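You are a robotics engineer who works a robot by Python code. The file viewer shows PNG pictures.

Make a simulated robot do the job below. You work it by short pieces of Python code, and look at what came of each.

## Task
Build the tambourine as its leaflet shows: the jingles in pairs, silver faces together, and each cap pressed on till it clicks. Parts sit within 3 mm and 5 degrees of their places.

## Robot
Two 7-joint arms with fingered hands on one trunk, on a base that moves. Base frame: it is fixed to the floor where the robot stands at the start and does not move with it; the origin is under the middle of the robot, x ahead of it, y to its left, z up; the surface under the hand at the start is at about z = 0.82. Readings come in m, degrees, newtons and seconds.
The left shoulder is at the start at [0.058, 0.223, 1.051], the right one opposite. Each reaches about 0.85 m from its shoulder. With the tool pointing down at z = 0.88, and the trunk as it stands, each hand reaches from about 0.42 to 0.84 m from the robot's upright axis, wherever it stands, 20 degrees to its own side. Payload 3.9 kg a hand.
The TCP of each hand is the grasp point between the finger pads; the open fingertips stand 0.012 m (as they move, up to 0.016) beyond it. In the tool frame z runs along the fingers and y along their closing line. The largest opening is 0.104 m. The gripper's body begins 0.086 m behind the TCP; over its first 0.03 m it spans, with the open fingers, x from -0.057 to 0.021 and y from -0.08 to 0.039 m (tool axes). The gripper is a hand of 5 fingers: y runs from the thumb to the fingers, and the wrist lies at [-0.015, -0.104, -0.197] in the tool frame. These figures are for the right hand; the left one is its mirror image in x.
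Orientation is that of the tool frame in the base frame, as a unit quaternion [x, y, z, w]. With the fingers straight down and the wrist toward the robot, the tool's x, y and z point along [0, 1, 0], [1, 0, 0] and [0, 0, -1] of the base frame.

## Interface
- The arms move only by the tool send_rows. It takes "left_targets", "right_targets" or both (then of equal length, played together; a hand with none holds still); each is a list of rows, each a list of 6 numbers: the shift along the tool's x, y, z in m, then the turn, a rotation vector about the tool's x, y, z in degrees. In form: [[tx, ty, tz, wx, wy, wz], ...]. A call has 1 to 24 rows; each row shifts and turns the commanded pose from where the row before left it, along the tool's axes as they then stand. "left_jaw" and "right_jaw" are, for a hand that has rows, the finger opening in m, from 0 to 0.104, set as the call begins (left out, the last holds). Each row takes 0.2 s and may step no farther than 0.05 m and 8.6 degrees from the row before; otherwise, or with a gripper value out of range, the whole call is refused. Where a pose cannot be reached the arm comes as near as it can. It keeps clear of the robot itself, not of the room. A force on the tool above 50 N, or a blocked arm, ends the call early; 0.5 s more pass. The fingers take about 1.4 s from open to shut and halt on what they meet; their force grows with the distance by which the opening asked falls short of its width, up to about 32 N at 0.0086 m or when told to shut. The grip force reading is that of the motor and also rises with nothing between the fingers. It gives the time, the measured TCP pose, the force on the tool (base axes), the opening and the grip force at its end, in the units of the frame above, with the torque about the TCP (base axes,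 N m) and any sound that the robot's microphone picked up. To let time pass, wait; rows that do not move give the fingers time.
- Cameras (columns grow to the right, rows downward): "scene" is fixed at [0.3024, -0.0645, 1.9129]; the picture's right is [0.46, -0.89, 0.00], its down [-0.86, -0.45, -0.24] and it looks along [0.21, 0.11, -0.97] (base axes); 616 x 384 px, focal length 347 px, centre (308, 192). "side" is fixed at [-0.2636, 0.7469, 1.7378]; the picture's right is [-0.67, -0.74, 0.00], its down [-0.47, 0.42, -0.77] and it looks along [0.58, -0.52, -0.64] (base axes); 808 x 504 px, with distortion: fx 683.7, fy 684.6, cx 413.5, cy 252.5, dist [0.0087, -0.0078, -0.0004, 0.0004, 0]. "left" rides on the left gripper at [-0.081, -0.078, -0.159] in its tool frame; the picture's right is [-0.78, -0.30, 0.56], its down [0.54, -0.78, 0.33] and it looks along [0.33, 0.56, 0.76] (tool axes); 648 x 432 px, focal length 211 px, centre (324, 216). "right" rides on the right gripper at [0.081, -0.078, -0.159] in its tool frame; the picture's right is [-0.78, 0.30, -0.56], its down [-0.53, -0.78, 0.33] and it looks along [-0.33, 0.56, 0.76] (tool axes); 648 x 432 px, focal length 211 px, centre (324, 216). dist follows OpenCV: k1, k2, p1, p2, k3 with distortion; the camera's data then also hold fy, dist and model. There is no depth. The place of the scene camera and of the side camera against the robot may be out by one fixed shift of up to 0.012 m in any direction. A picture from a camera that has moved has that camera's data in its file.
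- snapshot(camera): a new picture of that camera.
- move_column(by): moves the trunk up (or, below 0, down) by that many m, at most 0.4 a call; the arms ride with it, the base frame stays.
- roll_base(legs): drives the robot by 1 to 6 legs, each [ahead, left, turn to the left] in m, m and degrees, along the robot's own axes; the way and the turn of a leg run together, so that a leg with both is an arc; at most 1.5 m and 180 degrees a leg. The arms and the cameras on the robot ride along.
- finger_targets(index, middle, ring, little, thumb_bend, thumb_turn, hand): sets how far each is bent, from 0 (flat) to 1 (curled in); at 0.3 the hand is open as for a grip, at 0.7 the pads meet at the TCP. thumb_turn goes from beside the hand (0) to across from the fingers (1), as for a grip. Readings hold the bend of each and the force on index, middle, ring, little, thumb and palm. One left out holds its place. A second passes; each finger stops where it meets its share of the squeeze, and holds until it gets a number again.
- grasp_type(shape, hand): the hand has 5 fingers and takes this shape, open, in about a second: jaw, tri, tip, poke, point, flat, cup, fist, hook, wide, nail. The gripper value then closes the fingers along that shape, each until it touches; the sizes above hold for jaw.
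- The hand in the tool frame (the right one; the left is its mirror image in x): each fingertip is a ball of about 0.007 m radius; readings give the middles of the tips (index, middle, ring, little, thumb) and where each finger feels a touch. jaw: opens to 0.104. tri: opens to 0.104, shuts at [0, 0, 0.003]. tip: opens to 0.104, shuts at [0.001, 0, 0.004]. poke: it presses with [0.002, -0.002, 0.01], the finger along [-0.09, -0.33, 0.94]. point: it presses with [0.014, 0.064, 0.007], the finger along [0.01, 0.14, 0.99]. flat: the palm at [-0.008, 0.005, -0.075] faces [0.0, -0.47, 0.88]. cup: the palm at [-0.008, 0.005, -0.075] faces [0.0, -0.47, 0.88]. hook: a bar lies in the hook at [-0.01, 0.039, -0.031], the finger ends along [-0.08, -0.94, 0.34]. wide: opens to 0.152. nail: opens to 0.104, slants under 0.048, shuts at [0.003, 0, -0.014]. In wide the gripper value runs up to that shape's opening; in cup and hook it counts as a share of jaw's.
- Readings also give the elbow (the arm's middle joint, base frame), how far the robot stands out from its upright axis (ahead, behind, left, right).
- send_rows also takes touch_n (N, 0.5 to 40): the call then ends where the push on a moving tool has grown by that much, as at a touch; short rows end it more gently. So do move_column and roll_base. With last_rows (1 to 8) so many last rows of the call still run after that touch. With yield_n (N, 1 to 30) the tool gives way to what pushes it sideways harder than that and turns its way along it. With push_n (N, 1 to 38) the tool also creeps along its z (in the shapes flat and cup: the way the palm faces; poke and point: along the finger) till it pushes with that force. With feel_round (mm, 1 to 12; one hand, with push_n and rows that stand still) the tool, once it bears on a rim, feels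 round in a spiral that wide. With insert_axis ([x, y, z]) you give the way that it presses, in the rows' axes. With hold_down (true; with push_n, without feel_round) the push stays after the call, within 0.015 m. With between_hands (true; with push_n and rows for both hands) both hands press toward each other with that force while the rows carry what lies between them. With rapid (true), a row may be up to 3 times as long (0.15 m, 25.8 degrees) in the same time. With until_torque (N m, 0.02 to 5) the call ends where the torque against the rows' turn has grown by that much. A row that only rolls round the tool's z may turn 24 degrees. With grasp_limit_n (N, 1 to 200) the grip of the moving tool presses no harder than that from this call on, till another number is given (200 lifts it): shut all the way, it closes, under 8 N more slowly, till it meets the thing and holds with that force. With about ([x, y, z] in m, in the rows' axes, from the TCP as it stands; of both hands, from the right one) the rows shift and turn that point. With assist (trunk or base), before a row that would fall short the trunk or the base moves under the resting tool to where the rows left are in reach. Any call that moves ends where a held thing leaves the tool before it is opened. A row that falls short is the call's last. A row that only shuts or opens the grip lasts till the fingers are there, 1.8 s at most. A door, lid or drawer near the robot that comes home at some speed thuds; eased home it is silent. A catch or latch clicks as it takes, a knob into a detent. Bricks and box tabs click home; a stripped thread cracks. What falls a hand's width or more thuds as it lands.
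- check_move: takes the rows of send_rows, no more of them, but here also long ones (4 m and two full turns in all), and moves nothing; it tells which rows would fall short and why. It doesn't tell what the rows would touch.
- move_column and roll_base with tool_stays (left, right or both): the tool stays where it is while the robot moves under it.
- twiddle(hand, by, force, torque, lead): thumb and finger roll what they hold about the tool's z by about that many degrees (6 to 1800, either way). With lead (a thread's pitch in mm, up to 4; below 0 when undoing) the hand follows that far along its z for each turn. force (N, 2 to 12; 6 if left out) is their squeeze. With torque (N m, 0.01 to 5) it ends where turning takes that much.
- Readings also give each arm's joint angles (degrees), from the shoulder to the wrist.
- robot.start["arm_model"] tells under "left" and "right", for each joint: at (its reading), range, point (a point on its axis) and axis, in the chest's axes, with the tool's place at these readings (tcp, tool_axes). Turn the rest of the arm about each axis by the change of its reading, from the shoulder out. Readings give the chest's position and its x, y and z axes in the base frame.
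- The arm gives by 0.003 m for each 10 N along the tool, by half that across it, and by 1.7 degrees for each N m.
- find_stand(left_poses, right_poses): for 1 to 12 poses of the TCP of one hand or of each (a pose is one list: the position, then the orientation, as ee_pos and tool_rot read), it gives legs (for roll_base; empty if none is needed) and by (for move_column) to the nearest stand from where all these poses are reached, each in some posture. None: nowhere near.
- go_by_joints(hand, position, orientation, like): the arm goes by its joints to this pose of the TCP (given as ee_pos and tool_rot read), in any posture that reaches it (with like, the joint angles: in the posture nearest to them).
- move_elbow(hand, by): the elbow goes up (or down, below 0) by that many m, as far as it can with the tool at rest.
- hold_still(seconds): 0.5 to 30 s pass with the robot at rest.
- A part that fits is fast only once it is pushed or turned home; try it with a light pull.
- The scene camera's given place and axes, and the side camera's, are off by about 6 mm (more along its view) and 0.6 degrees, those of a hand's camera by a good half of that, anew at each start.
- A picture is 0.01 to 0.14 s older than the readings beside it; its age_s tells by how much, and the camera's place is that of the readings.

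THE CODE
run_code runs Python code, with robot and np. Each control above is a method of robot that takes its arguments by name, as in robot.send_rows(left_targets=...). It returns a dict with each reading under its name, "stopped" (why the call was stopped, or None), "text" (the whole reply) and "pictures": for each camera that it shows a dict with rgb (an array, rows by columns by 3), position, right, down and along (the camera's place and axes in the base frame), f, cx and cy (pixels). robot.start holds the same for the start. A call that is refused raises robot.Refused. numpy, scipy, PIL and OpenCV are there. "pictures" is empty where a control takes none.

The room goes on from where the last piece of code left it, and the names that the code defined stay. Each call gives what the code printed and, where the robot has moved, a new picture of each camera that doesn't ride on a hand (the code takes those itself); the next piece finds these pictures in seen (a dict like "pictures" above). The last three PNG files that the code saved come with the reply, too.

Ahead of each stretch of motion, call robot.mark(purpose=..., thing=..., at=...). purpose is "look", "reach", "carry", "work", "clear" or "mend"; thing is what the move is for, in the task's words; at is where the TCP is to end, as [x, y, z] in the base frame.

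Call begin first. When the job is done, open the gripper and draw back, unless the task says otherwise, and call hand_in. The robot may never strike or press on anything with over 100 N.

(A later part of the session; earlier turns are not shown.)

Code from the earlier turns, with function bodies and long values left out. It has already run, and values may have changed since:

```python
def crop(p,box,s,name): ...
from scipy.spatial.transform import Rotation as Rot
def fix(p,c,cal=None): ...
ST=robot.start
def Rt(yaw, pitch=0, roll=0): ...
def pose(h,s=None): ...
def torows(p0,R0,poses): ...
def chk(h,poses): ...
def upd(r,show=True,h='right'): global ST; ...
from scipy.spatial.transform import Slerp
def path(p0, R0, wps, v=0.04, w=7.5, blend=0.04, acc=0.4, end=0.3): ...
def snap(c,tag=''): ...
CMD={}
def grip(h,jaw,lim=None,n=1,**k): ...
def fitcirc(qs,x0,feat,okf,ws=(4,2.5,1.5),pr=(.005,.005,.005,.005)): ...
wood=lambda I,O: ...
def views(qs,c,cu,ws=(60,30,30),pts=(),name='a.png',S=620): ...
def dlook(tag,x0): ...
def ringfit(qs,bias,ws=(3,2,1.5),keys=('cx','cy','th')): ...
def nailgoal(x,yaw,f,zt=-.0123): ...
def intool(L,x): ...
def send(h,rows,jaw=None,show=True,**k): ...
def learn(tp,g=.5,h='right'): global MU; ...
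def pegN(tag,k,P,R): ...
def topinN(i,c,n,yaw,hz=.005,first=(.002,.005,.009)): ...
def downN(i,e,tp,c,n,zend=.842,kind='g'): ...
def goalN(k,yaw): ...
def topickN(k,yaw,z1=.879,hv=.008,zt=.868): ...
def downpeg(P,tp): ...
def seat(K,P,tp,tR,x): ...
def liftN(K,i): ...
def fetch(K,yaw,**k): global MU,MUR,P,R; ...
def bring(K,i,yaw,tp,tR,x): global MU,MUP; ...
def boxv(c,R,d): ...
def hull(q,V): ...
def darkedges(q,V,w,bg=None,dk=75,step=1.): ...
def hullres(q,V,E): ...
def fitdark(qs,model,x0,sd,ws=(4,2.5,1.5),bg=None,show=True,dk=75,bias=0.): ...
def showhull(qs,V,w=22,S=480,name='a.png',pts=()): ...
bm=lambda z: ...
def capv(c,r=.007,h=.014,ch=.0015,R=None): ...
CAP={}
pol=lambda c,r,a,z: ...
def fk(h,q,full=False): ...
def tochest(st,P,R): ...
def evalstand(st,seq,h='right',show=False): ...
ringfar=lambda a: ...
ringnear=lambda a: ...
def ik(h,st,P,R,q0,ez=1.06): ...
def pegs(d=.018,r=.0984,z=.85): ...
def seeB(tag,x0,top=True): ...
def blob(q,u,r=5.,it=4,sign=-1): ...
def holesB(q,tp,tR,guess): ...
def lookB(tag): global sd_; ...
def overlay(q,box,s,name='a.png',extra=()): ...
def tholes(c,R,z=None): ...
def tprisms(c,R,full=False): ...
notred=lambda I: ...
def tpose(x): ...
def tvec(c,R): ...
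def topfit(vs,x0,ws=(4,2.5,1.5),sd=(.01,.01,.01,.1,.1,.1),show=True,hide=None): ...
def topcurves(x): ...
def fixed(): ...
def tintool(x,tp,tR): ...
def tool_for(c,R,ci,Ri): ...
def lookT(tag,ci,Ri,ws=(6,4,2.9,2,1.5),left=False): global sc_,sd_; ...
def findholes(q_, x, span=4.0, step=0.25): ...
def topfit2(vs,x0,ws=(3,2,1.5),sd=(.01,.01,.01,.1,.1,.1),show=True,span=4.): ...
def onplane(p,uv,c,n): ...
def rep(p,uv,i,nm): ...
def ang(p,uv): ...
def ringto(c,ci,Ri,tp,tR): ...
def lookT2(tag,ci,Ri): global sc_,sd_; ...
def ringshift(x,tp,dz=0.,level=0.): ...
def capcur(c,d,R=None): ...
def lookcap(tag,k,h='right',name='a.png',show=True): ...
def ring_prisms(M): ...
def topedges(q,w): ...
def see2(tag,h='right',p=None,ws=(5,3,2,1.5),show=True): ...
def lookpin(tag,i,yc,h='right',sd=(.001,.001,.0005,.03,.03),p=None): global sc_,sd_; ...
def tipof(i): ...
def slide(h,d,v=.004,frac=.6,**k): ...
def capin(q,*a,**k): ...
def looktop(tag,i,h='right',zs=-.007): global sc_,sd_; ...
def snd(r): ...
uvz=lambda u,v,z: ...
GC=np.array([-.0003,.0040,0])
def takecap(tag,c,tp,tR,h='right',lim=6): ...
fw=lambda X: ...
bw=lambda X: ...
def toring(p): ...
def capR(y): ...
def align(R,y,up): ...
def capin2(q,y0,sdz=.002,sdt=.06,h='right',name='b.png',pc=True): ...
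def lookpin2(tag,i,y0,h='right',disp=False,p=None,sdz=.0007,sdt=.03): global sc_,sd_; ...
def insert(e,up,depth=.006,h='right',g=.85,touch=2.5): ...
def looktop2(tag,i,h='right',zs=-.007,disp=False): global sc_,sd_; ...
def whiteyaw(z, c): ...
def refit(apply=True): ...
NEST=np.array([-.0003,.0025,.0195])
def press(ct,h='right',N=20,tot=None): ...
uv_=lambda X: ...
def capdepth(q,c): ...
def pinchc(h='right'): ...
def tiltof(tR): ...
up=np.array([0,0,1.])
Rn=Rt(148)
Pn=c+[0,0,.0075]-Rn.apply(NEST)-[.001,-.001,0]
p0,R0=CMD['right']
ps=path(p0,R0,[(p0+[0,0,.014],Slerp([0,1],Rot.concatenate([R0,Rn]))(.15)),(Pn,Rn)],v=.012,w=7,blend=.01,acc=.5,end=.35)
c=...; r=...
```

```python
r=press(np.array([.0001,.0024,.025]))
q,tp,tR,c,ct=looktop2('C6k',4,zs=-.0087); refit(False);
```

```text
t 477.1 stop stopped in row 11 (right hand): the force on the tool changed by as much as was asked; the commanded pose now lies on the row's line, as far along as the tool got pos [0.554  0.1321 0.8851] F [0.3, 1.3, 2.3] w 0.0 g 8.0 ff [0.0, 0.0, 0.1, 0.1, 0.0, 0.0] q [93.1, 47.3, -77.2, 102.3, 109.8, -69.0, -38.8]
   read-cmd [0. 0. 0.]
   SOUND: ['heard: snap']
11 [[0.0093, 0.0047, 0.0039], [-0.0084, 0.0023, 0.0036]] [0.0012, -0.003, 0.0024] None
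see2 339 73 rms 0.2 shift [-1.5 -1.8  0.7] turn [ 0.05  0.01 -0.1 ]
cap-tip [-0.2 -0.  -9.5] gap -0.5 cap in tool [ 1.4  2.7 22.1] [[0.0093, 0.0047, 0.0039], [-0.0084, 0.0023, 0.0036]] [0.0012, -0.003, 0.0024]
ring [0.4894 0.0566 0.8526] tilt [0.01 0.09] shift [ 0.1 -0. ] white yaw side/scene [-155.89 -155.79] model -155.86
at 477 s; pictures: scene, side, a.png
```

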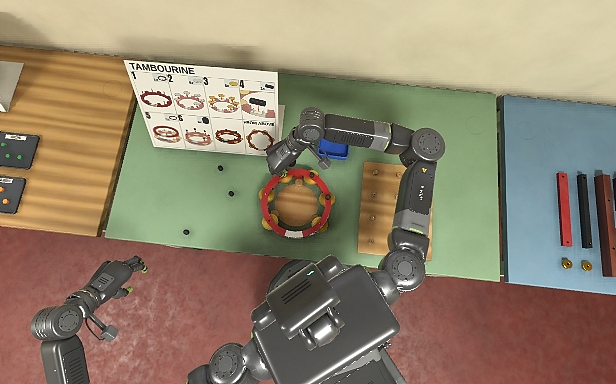

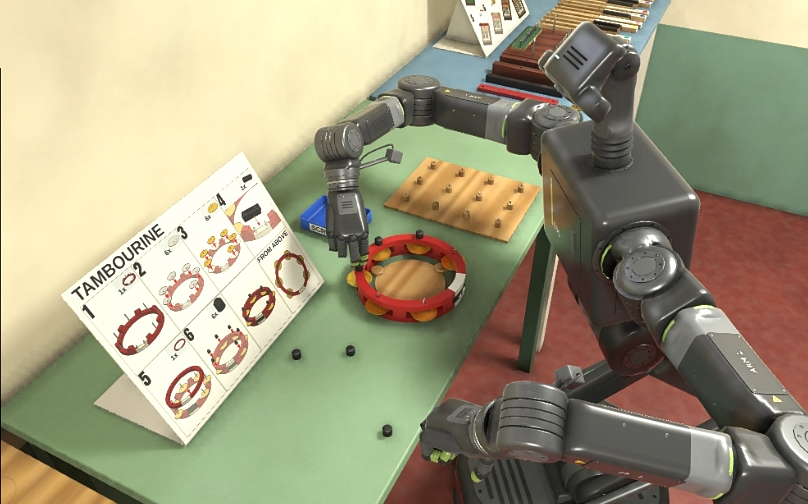

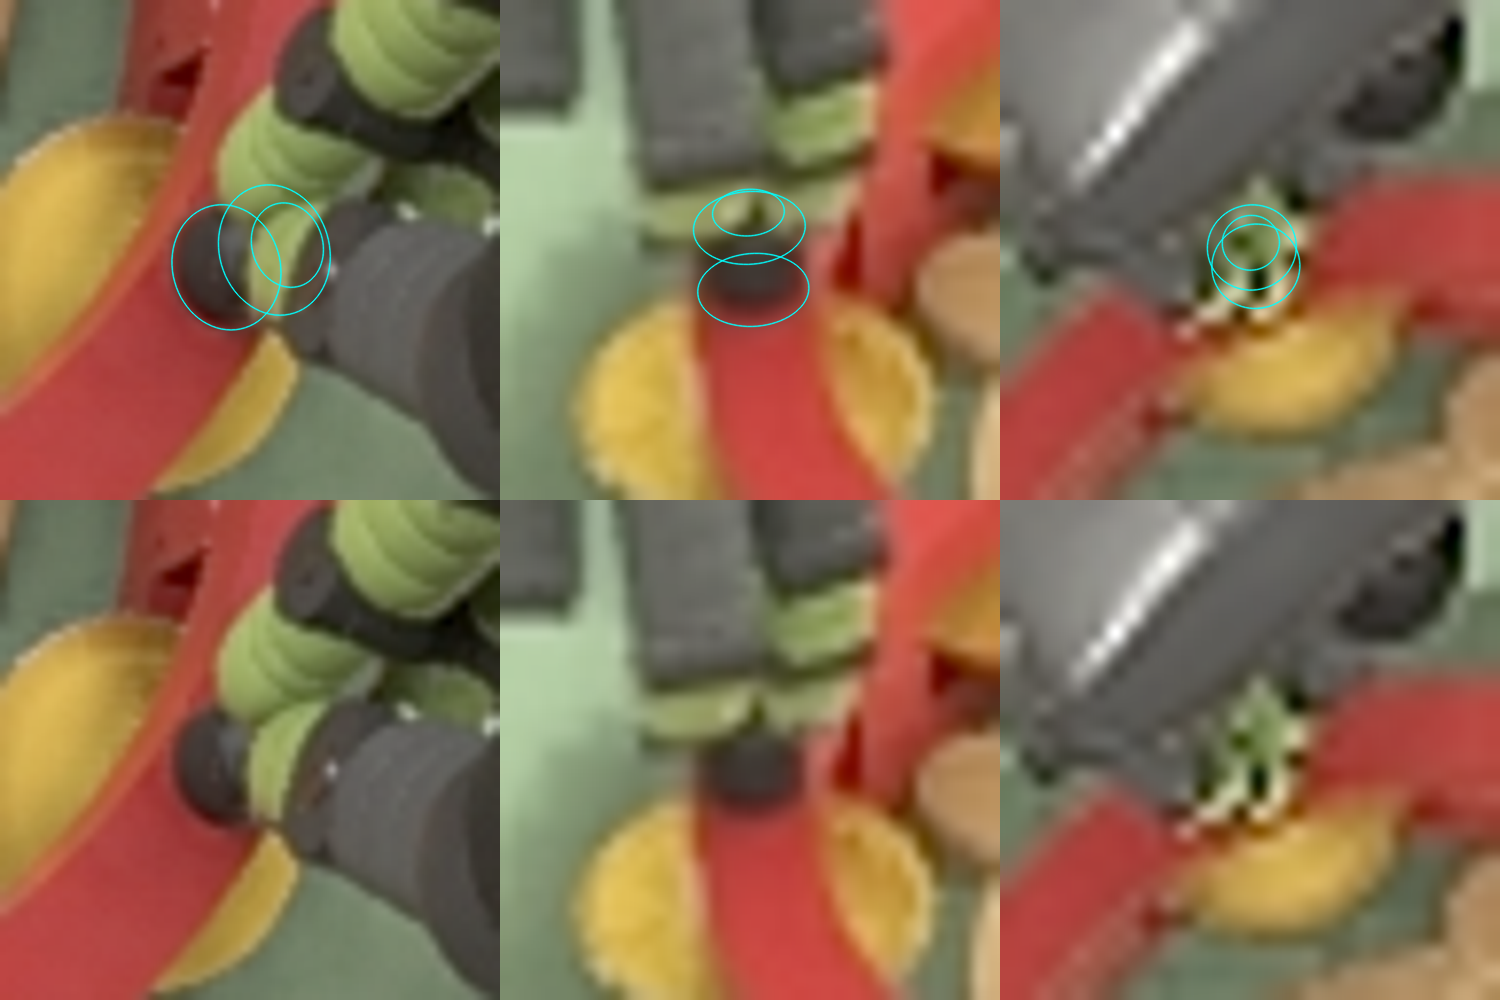

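```python
def gocap(k,yaw,tag,lift=.02,via=(),off=(.001,0,0)):
    Rk=Rt(yaw); Pk=np.r_[CAP[k][:2],.853]-Rk.apply(GC)-off; p0,R0=CMD['right']; dv=(p0-Pk)*[1,1,0]; dv/=np.linalg.norm(dv)
    ps=path(p0,R0,[(p0+[0,0,lift],R0)]+list(via)+[(Pk+dv*.02+[0,0,.03],Rk),(Pk,Rk)],v=.04,w=7,blend=.04,acc=.25,end=.18); t=chk('right',ps); print(len(ps),t[:25])
    if not t.startswith('every'): print(t); return
    robot.mark(purpose='reach',thing='cap',at=[float(v) for v in Pk])
    r=send('right',torows(p0,R0,ps),.032); snd(r); return lookcap(tag,k)
def downcap(k,tag,q,tp,tR,c,zc=.0100):
    c=c+(capdepth(q,c)-c)*.5+[0,0,.0002]; p0,R0=CMD['right']; d=c-(tp+tR.apply(GC+[0,0,zc])); print('move',np.round(d*1000,1))
    robot.mark(purpose='reach',thing='cap',at=[float(v) for v in p0+d]); d[:2]*=.85
    r=slide('right',d,v=.005,frac=.45,touch_n=3); q,tp,tR,c=lookcap(tag,k); c=c+(capdepth(q,c)-c)*.5+[0,0,.0002]; print('blend in tool',np.round(tR.inv().apply(c-tp)*1000,1)); return q,tp,tR,c
GC=np.array([-.0003,.0032,0])
q,tp,tR,c=gocap(1,132,'C1a'); sd_,sc_=fixed(); refit(); crop(sd_,(260,205,480,380),6,'b.png')
```

```text
10 every row is in reach
rig
t 479.5 stop None pos [0.4828 0.3313 0.8498] F [0.0, 0.2, -0.3] w 0.0323 g 0.0 ff [0.1, 0.0, 0.0, 0.1, 0.0, 0.0] q [94.0, 12.7, -82.0, 64.9, 98.3, -60.5, -26.9]
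   read-cmd [-0.1 -1.1 -3.2]
   SOUND: []
fit [0.4815 0.3361] [50] rms 0.1 sd [0.1 0.1]
cap in tool [-0.3  6.5 27.2] tp [0.4856 0.3311 0.8516] vis-cmd [ 2.7 -1.3 -1.4]
ring [0.4894 0.0567 0.8527] tilt [ 0.09 -0.09] shift [0.1 0. ] white yaw side/scene [-155.85 -155.73] model -155.86
at 480 s; pictures: scene, side, a.png, b.png
```

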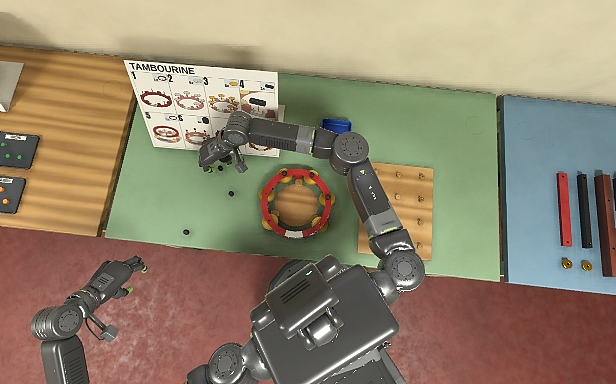

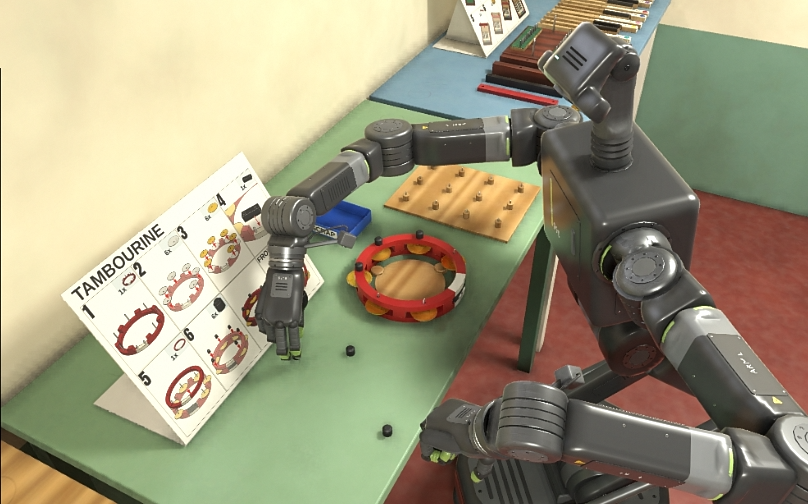

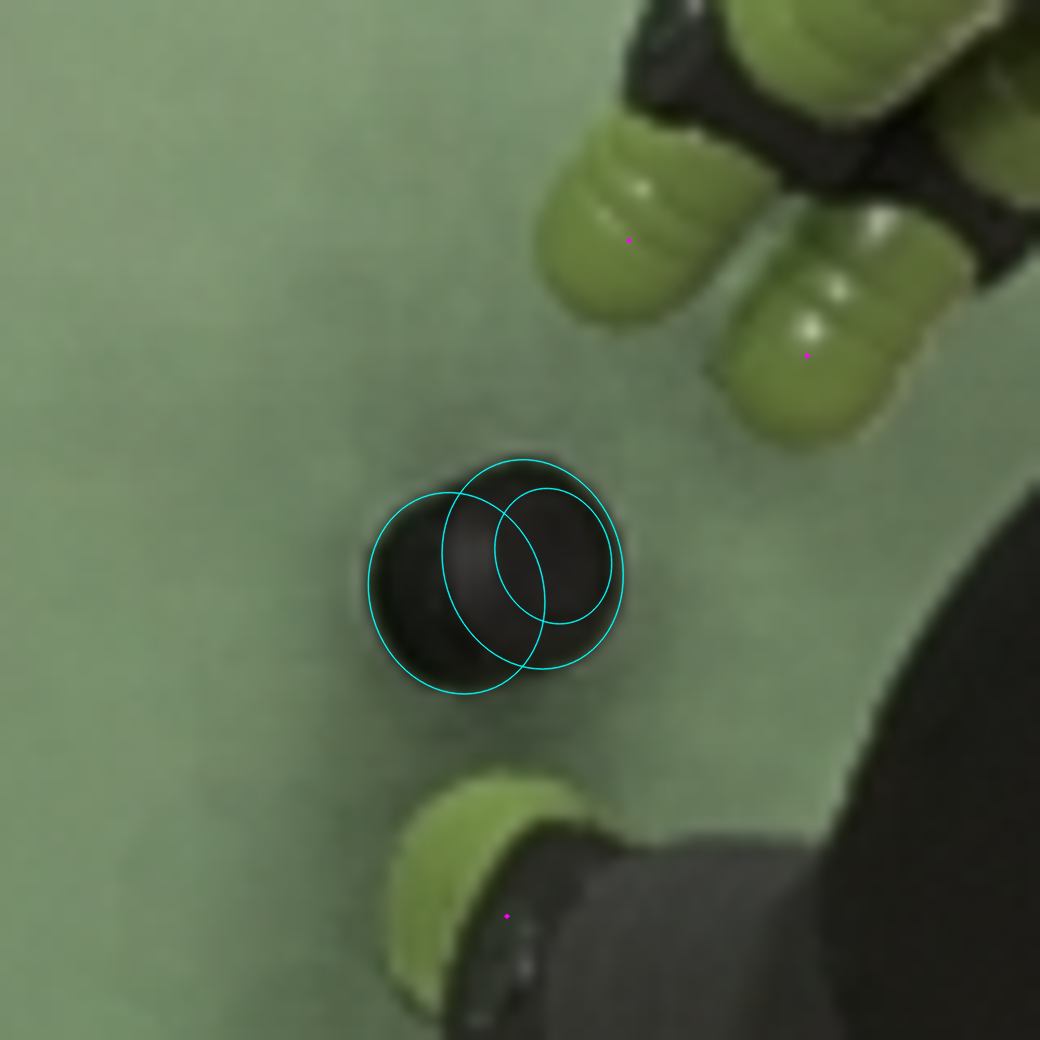

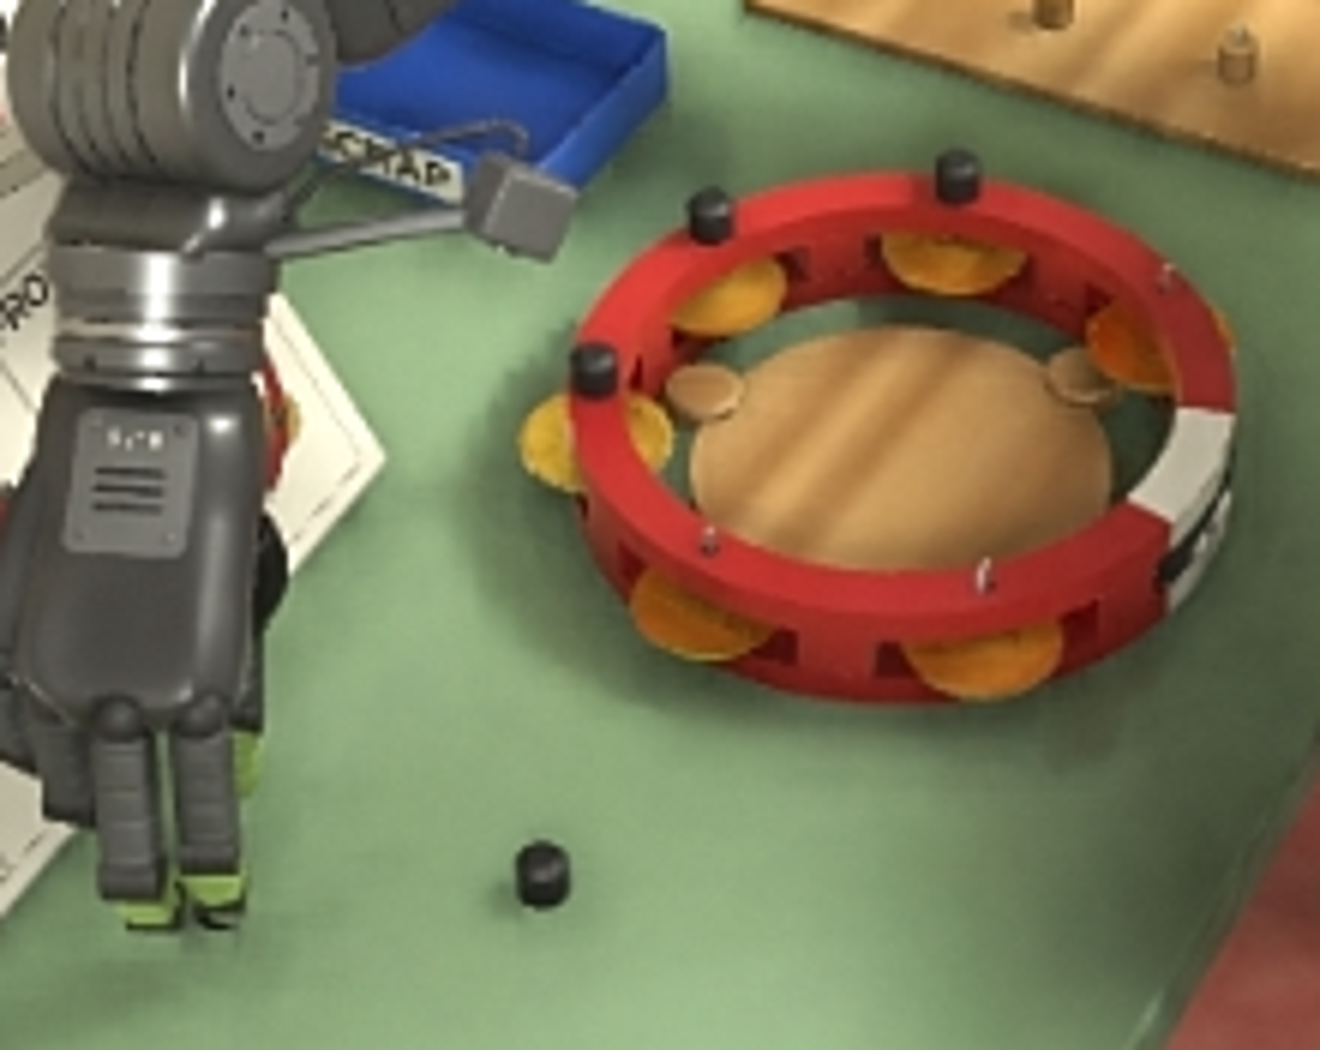

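```python
q,tp,tR,c=downcap(1,'C1b',q,tp,tR,c)
```

```text
move [ -2.2   2.5 -17.1]
t 481.1 stop None pos [0.4818 0.3336 0.8336] F [0.6, 1.3, -0.5] w 0.0323 g 0.1 ff [0.0, 0.0, 0.0, 0.0, 0.0, 0.0] q [93.2, 12.3, -83.8, 64.2, 98.8, -58.4, -27.7]
   read-cmd [ 0.7 -0.9 -2.3]
fit [0.4812 0.334 ] [52] rms 0.2 sd [0.1 0.1]
cap in tool [0.3 3.2 9. ] tp [0.4835 0.3319 0.8334] vis-cmd [ 2.5 -2.7 -2.5]
blend in tool [-0.1  3.6  9.7]
at 481 s; pictures: scene, side, a.png
```

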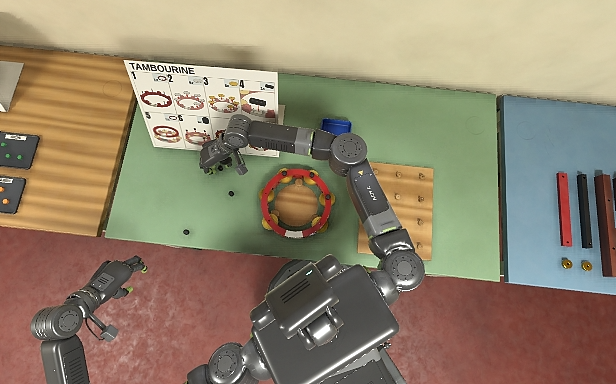

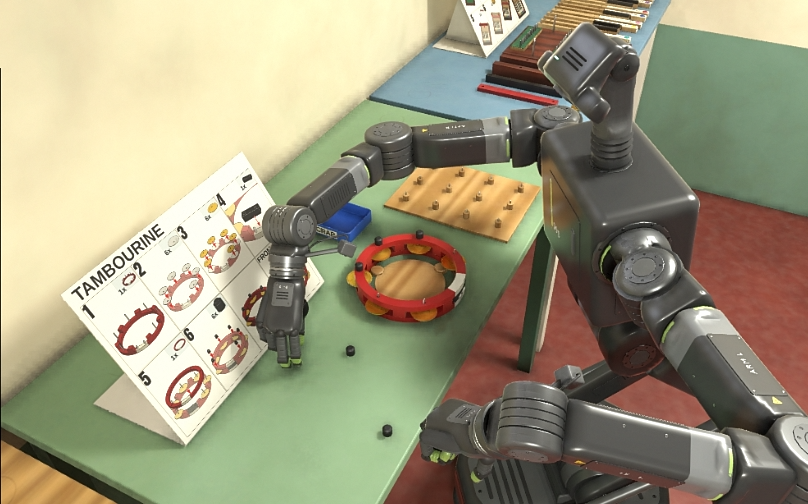

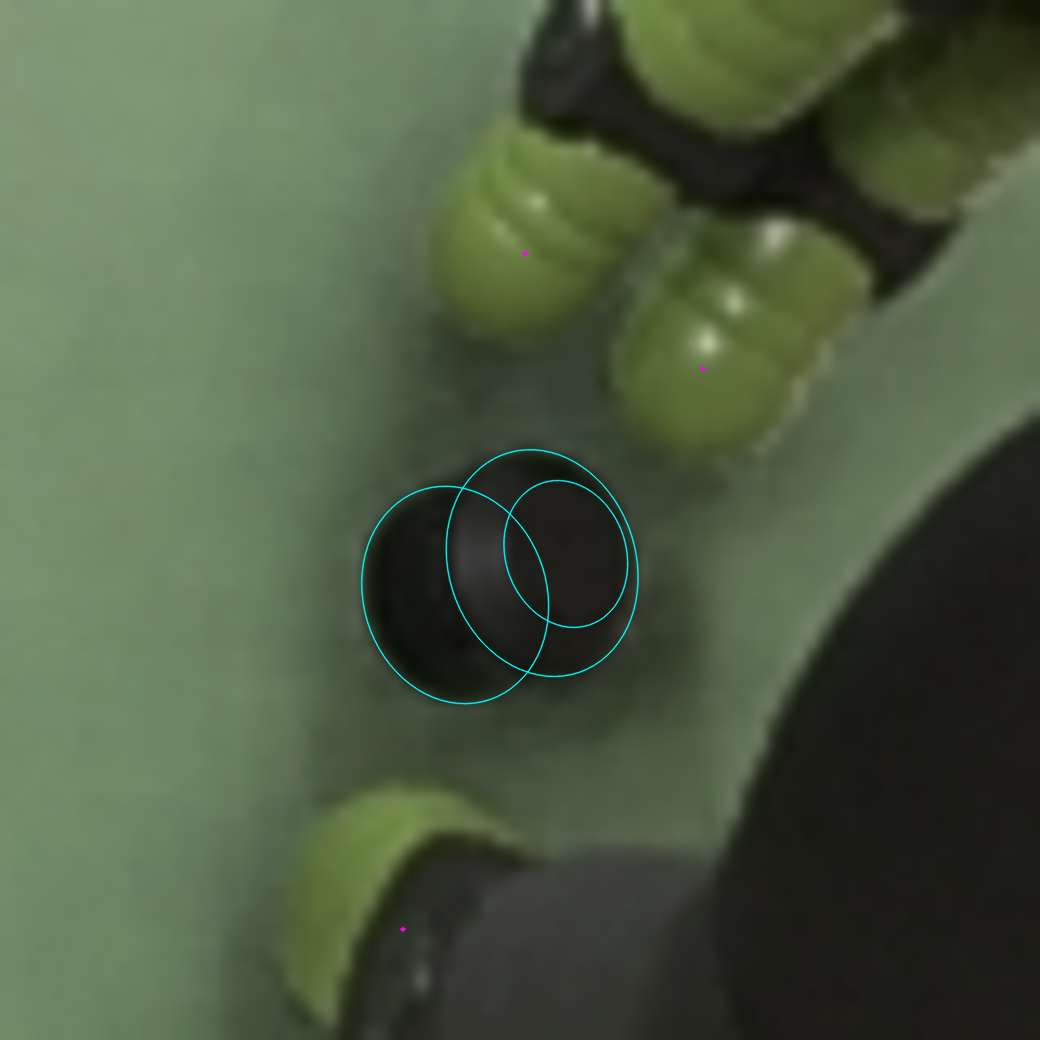

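```python
def takecap(tag,c,tp,tR,lim=6):
    z_0=pose('right')[0][2]; r=grip('right',0.,lim); p=snap('right',tag); q=fix(p,'right'); ct=tR.inv().apply(c-tp)+[0,0,pose('right')[0][2]-z_0]
    y0=np.r_[ct,tiltof(tR)]; y,_,_=capin2(q,y0,.001,.04); print('prior',np.round(y0[:3]*1000,1),np.round(np.degrees(y0[3:]),1)); ff=r['right_finger forces']
    return y,min(ff[0],ff[1],ff[4])>1 and np.degrees(np.hypot(*(y-y0)[3:]))<5 and y[2]<.0135
def carry(i,yaw,y,tag,via=None,off=(.001,-.001,0)):
    Rp=align(Rt(yaw),y*[1,1,1,.6,.6],up); Pp=tipof(i)+[0,0,.011]-Rp.apply(y[:3])-off; p0,R0=CMD['right']; dv=(p0-Pp)*[1,1,0]; dv/=np.linalg.norm(dv)
    wp=[(p0+[0,0,.035],R0)]+(via or [])+[(Pp+dv*.03+[0,0,.016],Rp),(Pp,Rp)]
    ps=path(p0,R0,wp,v=.04,w=7,blend=.04,acc=.2,end=.18); t=chk('right',ps); print(len(ps),t[:25])
    if not t.startswith('every'): print(t); return
    robot.mark(purpose='carry',thing='cap',at=[float(v) for v in Pp]); r=send('right',torows(p0,R0,ps)); snd(r); return lookpin2(tag,i,y)
y_pick,ok=takecap('C1c',c,tp,tR)
if ok: q,tp,tR,yc,c,R,e=carry(5,140,y_pick,'C1d')
```

```text
t 482.8 stop None pos [0.482  0.3335 0.834 ] F [0.2, 0.3, 0.2] w 0.006 g 4.2 ff [2.9, 3.4, 0.0, 0.0, 4.7, 0.0] q [93.3, 12.4, -83.8, 64.3, 98.8, -58.4, -27.7]
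   read-cmd [ 0.9 -1.  -1.9]
   tips [0.0091, 0.0113, 0.004] [-0.0085, 0.0111, 0.0043] [-0.0001, -0.0126, 0.0028] [('right_touch', [[0.0058, 0.0082, 0.0038], [-0.0054, 0.008, 0.0041], None, None, [0.0007, -0.0056, 0.0026]])]
cap in tool [ 0.5  3.5 10.9] tilt [0.4 0.3] 22 rms 0.13 pinch [0.1 3.7 0.6] sd [0.3 0.4 0.6 2.1 1.9]
prior [-0.1  3.6 10.1] [-0.2 -0. ]
10 every row is in reach
rig
t 485.4 stop None pos [0.4712 0.1527 0.8932] F [0.0, -0.4, -0.4] w 0.0067 g 5.6 ff [3.2, 3.6, 0.0, 0.1, 5.9, 0.1] q [96.8, 39.5, -81.0, 109.9, 99.4, -61.3, -14.3]
   read-cmd [-0.6 -1.2 -1.7]
   SOUND: []
see2 189 71 rms 0.19 shift [-1.2  0.2  0.2] turn [ 0.01 -0.   -0.02]
cap in tool [-0.1  3.7 10.9] tilt [0.5 0.6] 24 rms 0.14 pinch [-0.4  3.9  0.7] sd [0.3 0.4 0.5 1.6 1.5]
cap-tip [1.1 0.9 9.2] axis [0.001 0.009 1.   ] vis-cmd [ 1.9 -0.7 -1.8] [[0.0091, 0.0113, 0.004], [-0.0087, 0.0118, 0.0045]] [-0.0001, -0.0126, 0.0028]
at 485 s; pictures: scene, side, b.png, a.png
```

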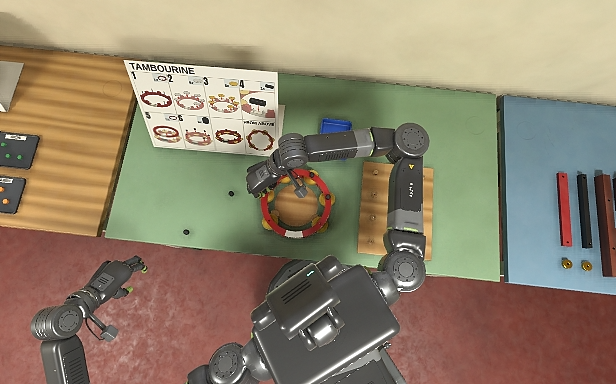

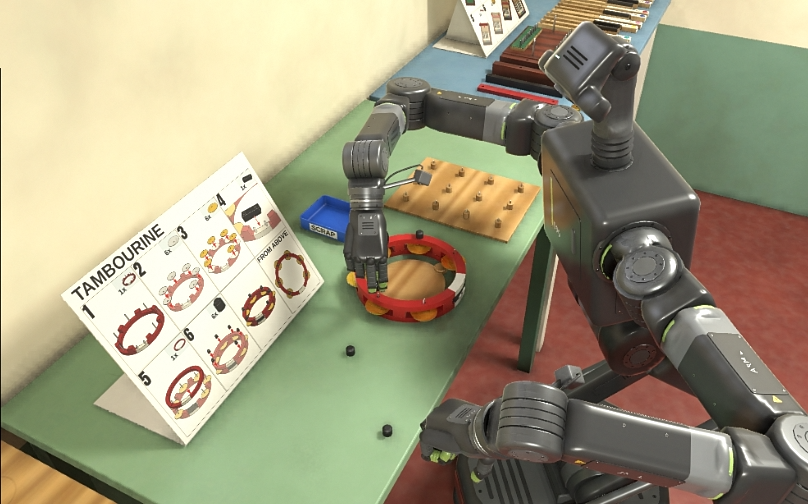

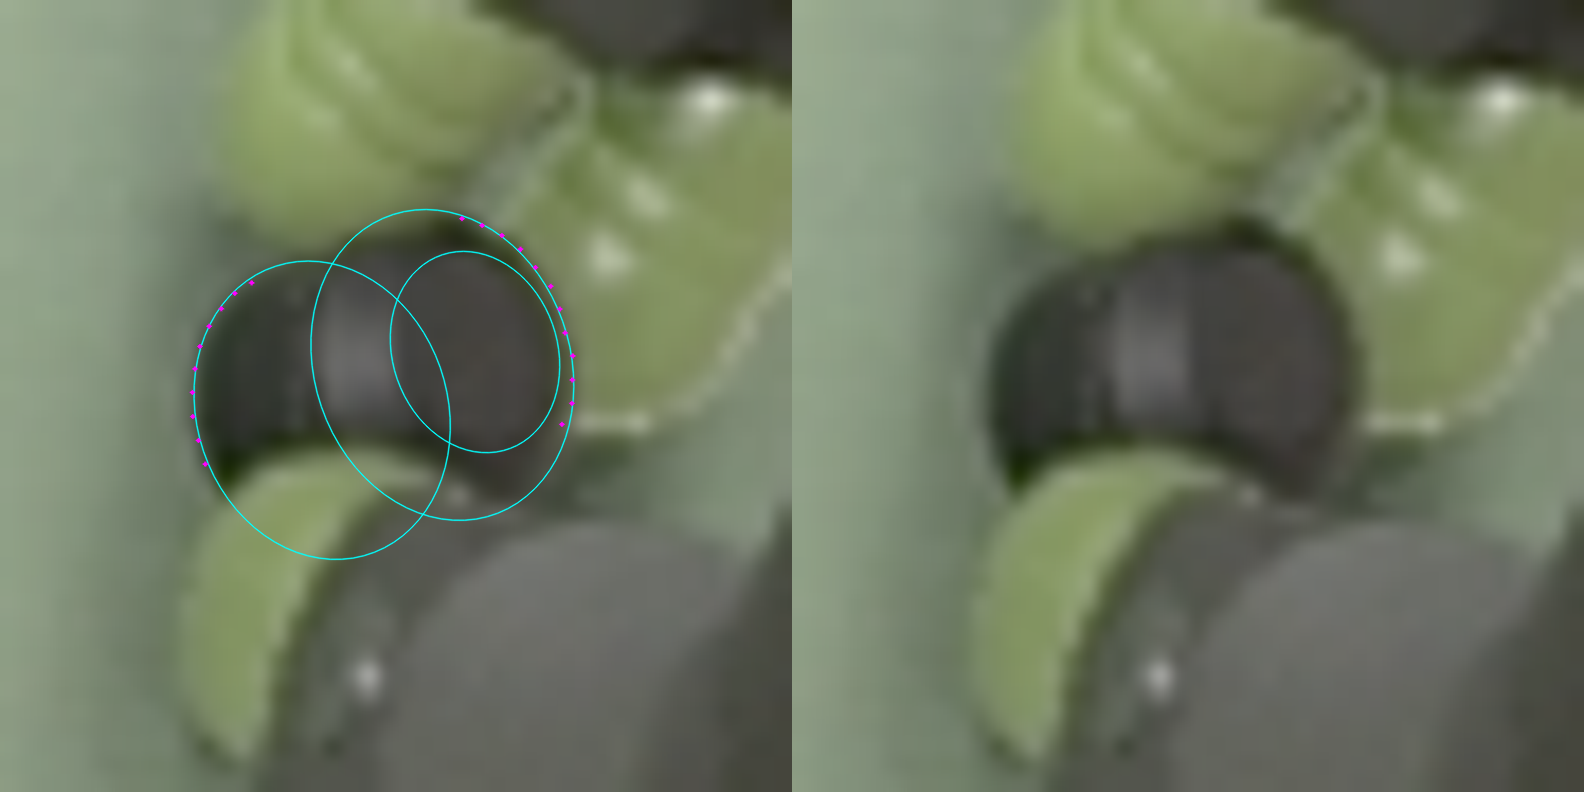

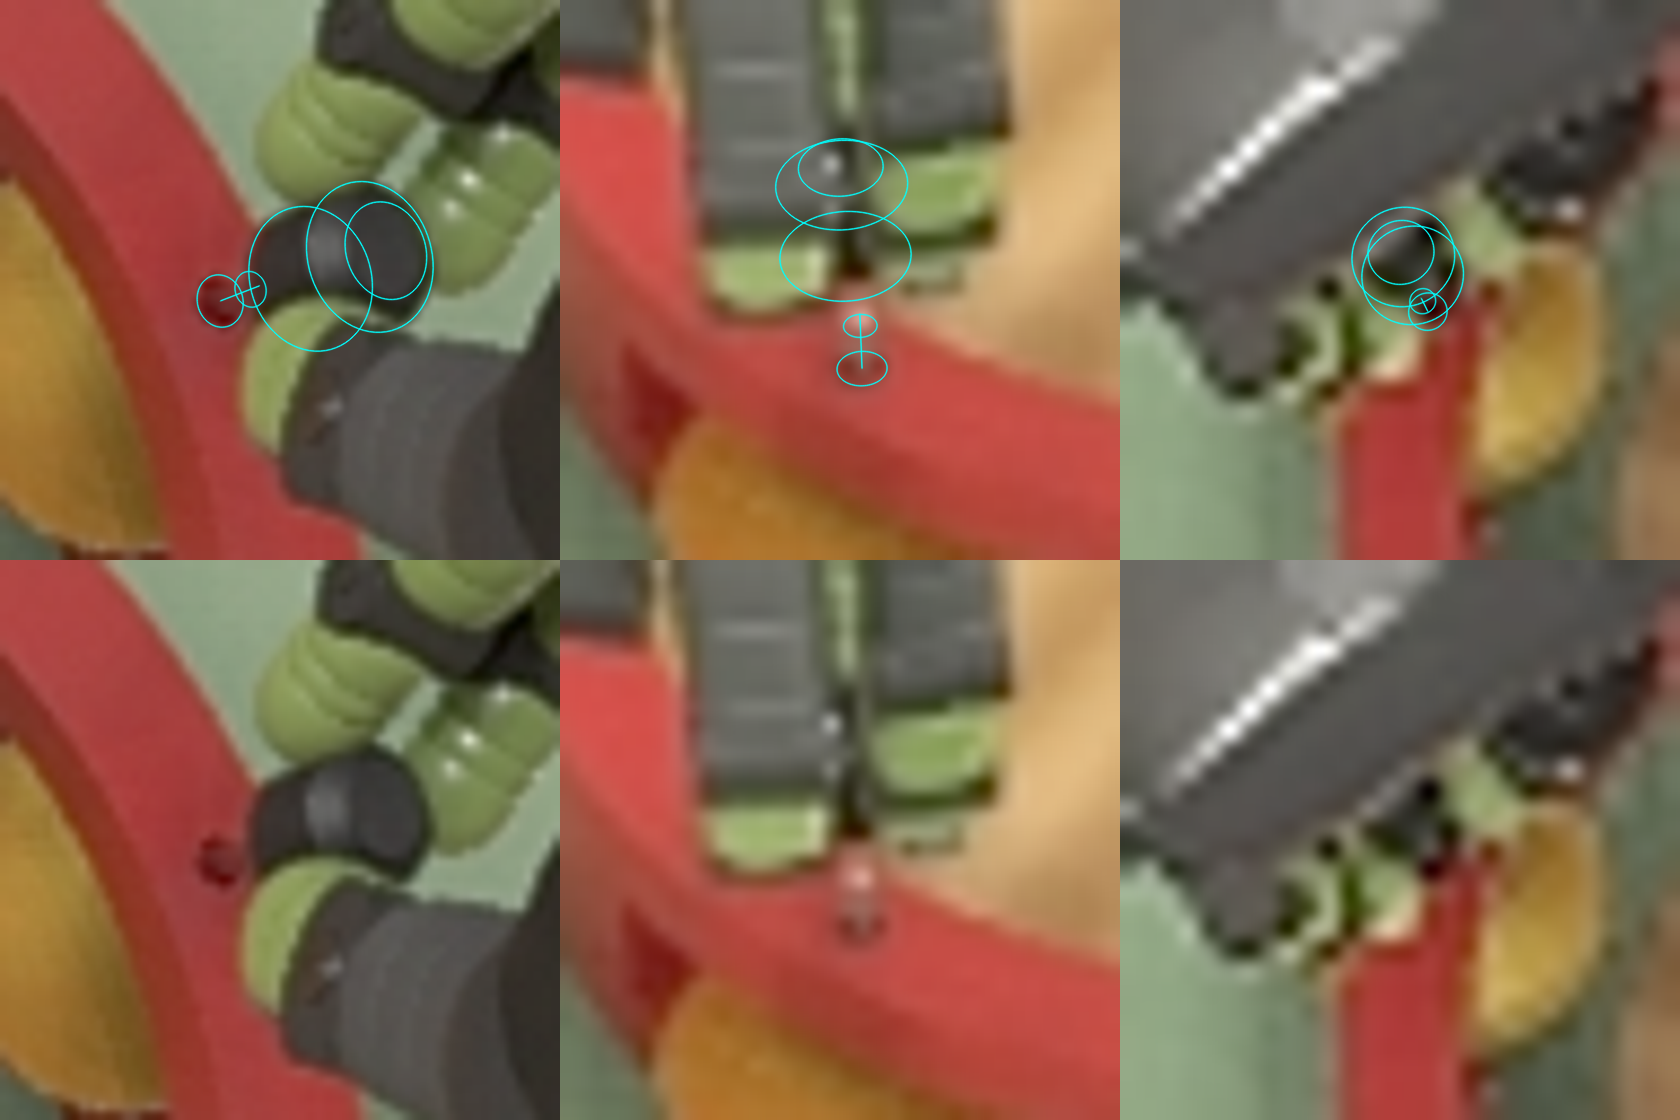

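```python
import inspect
d=-e*[.7,.7,1]+up*.003
robot.mark(purpose='carry',thing='cap',at=[float(v) for v in CMD['right'][0]+d])
r=slide('right',d,touch_n=3); snd(r)
q,tp,tR,yc,c,R,e=lookpin2('c1b',5,y_pick)
```

```text
t 486.3 stop None pos [0.4707 0.1524 0.8881] F [1.0, 0.5, 0.4] w 0.0067 g 6.4 ff [3.3, 3.4, 0.0, 0.0, 5.8, 0.1] q [96.2, 39.6, -81.3, 110.3, 98.7, -60.8, -14.2]
   read-cmd [-0.4 -0.8 -0.6]
   SOUND: []
see2 180 65 rms 0.19 shift [-0.7 -0.2  0.1] turn [ 0.03  0.03 -0.02]
cap in tool [-0.1  3.6 10.9] tilt [0.8 0.6] 25 rms 0.3 pinch [-0.4  3.9  0.7] sd [0.3 0.4 0.5 1.6 1.4]
cap-tip [ 0.5 -0.2  3.6] axis [-0.     0.012  1.   ] vis-cmd [ 2.1 -1.  -1.2] [[0.0091, 0.0113, 0.004], [-0.0087, 0.0118, 0.0045]] [-0.0001, -0.0126, 0.0028]
at 486 s; pictures: scene, side, a.png
```

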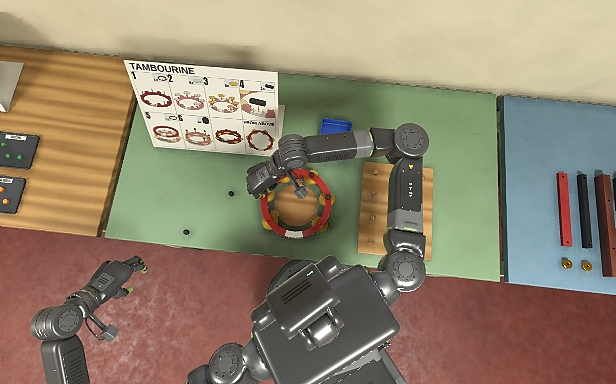

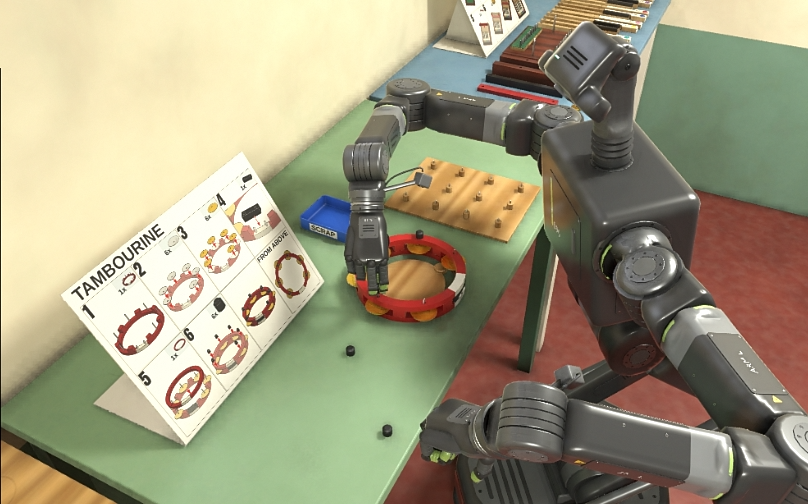

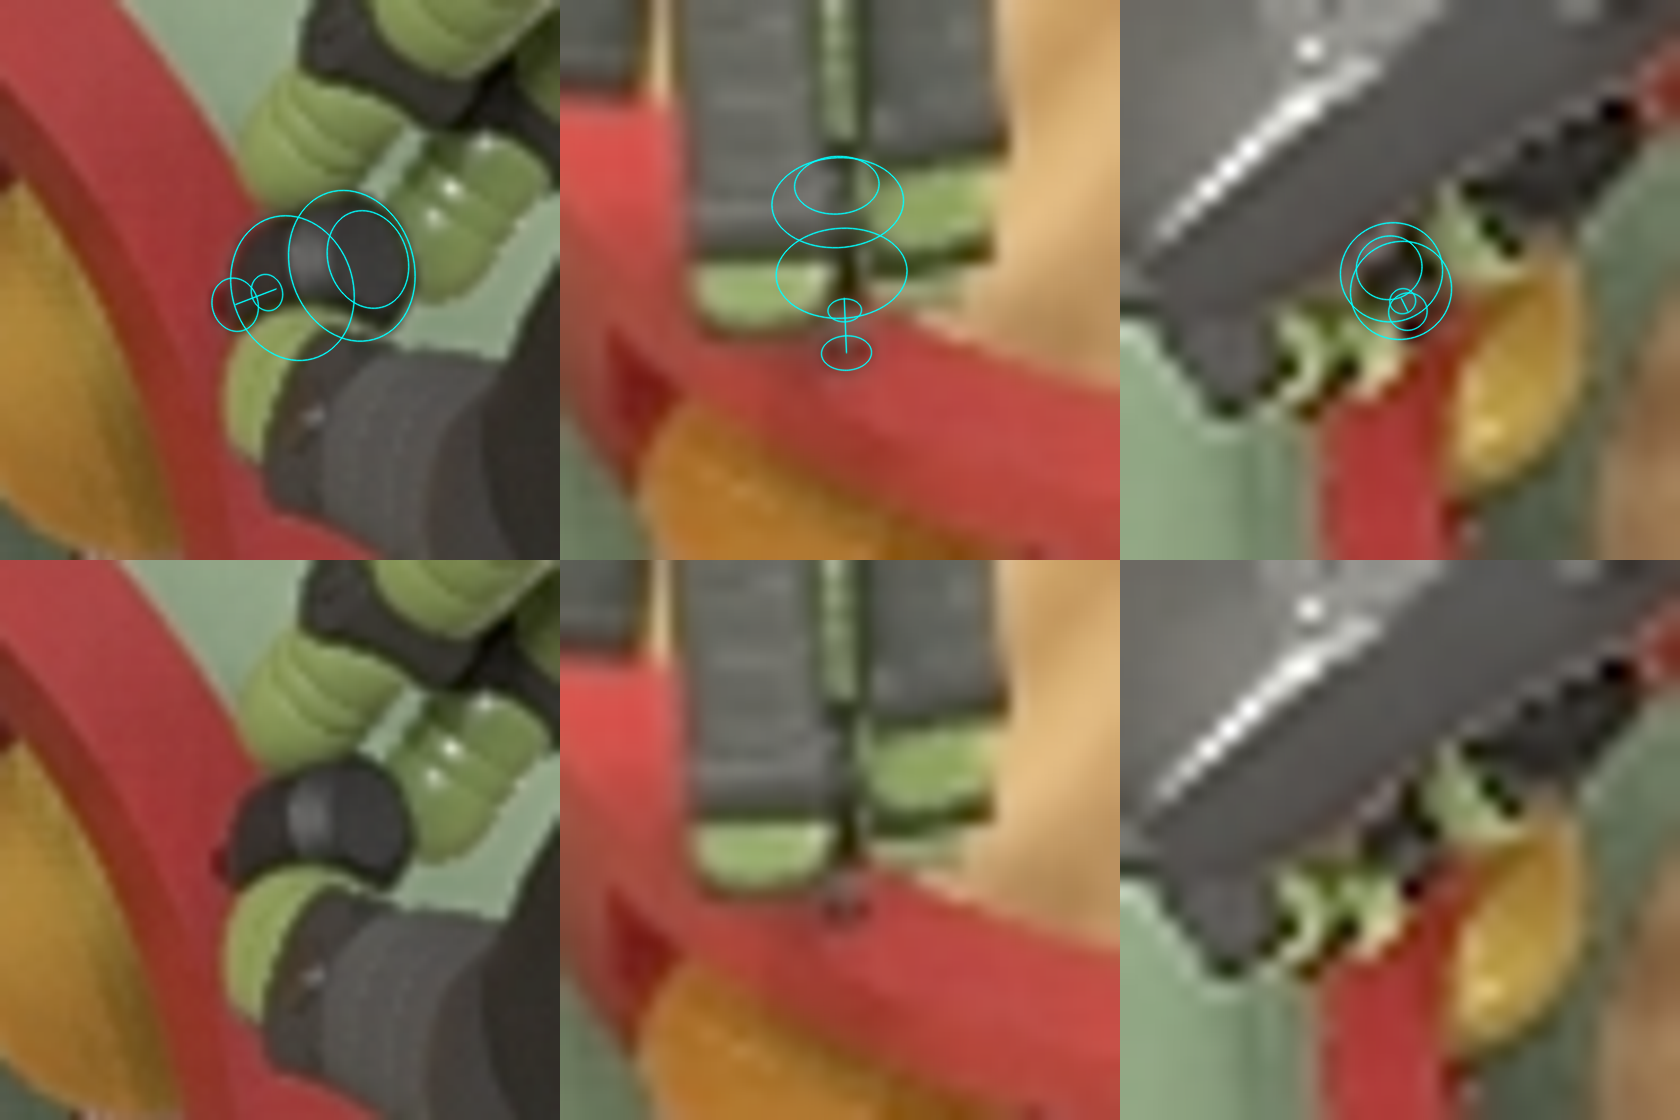

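```python
r=insert(e,up,.006)
q,tp,tR,yc,c,R,e=lookpin2('c1c',5,y_pick)
```

```text
t 488.2 stop None pos [0.4718 0.1522 0.8771] F [-0.4, 0.2, -0.8] w 0.0076 g 6.0 ff [3.4, 4.5, 0.1, 0.1, 5.9, 0.0] q [95.1, 39.7, -81.7, 110.3, 97.8, -60.1, -14.5]
   read-cmd [ 1.2 -1.1 -2. ]
   SOUND: []
see2 170 66 rms 0.19 shift [-0.8 -0.4 -0.5] turn [-0.    0.08 -0.06]
cap in tool [-0.7  3.7 10.4] tilt [-0.3  0.8] 33 rms 0.2 pinch [-0.7  3.4  0.4] sd [0.3 0.3 0.5 1.4 1.4]
cap-tip [ 1.1  0.1 -5. ] axis [0.014 0.001 1.   ] vis-cmd [ 2.7 -1.4 -0.8] [[0.0089, 0.0089, 0.0037], [-0.0092, 0.0094, 0.004]] [-0.0013, -0.0119, 0.0028]
at 488 s; pictures: scene, side, a.png
```

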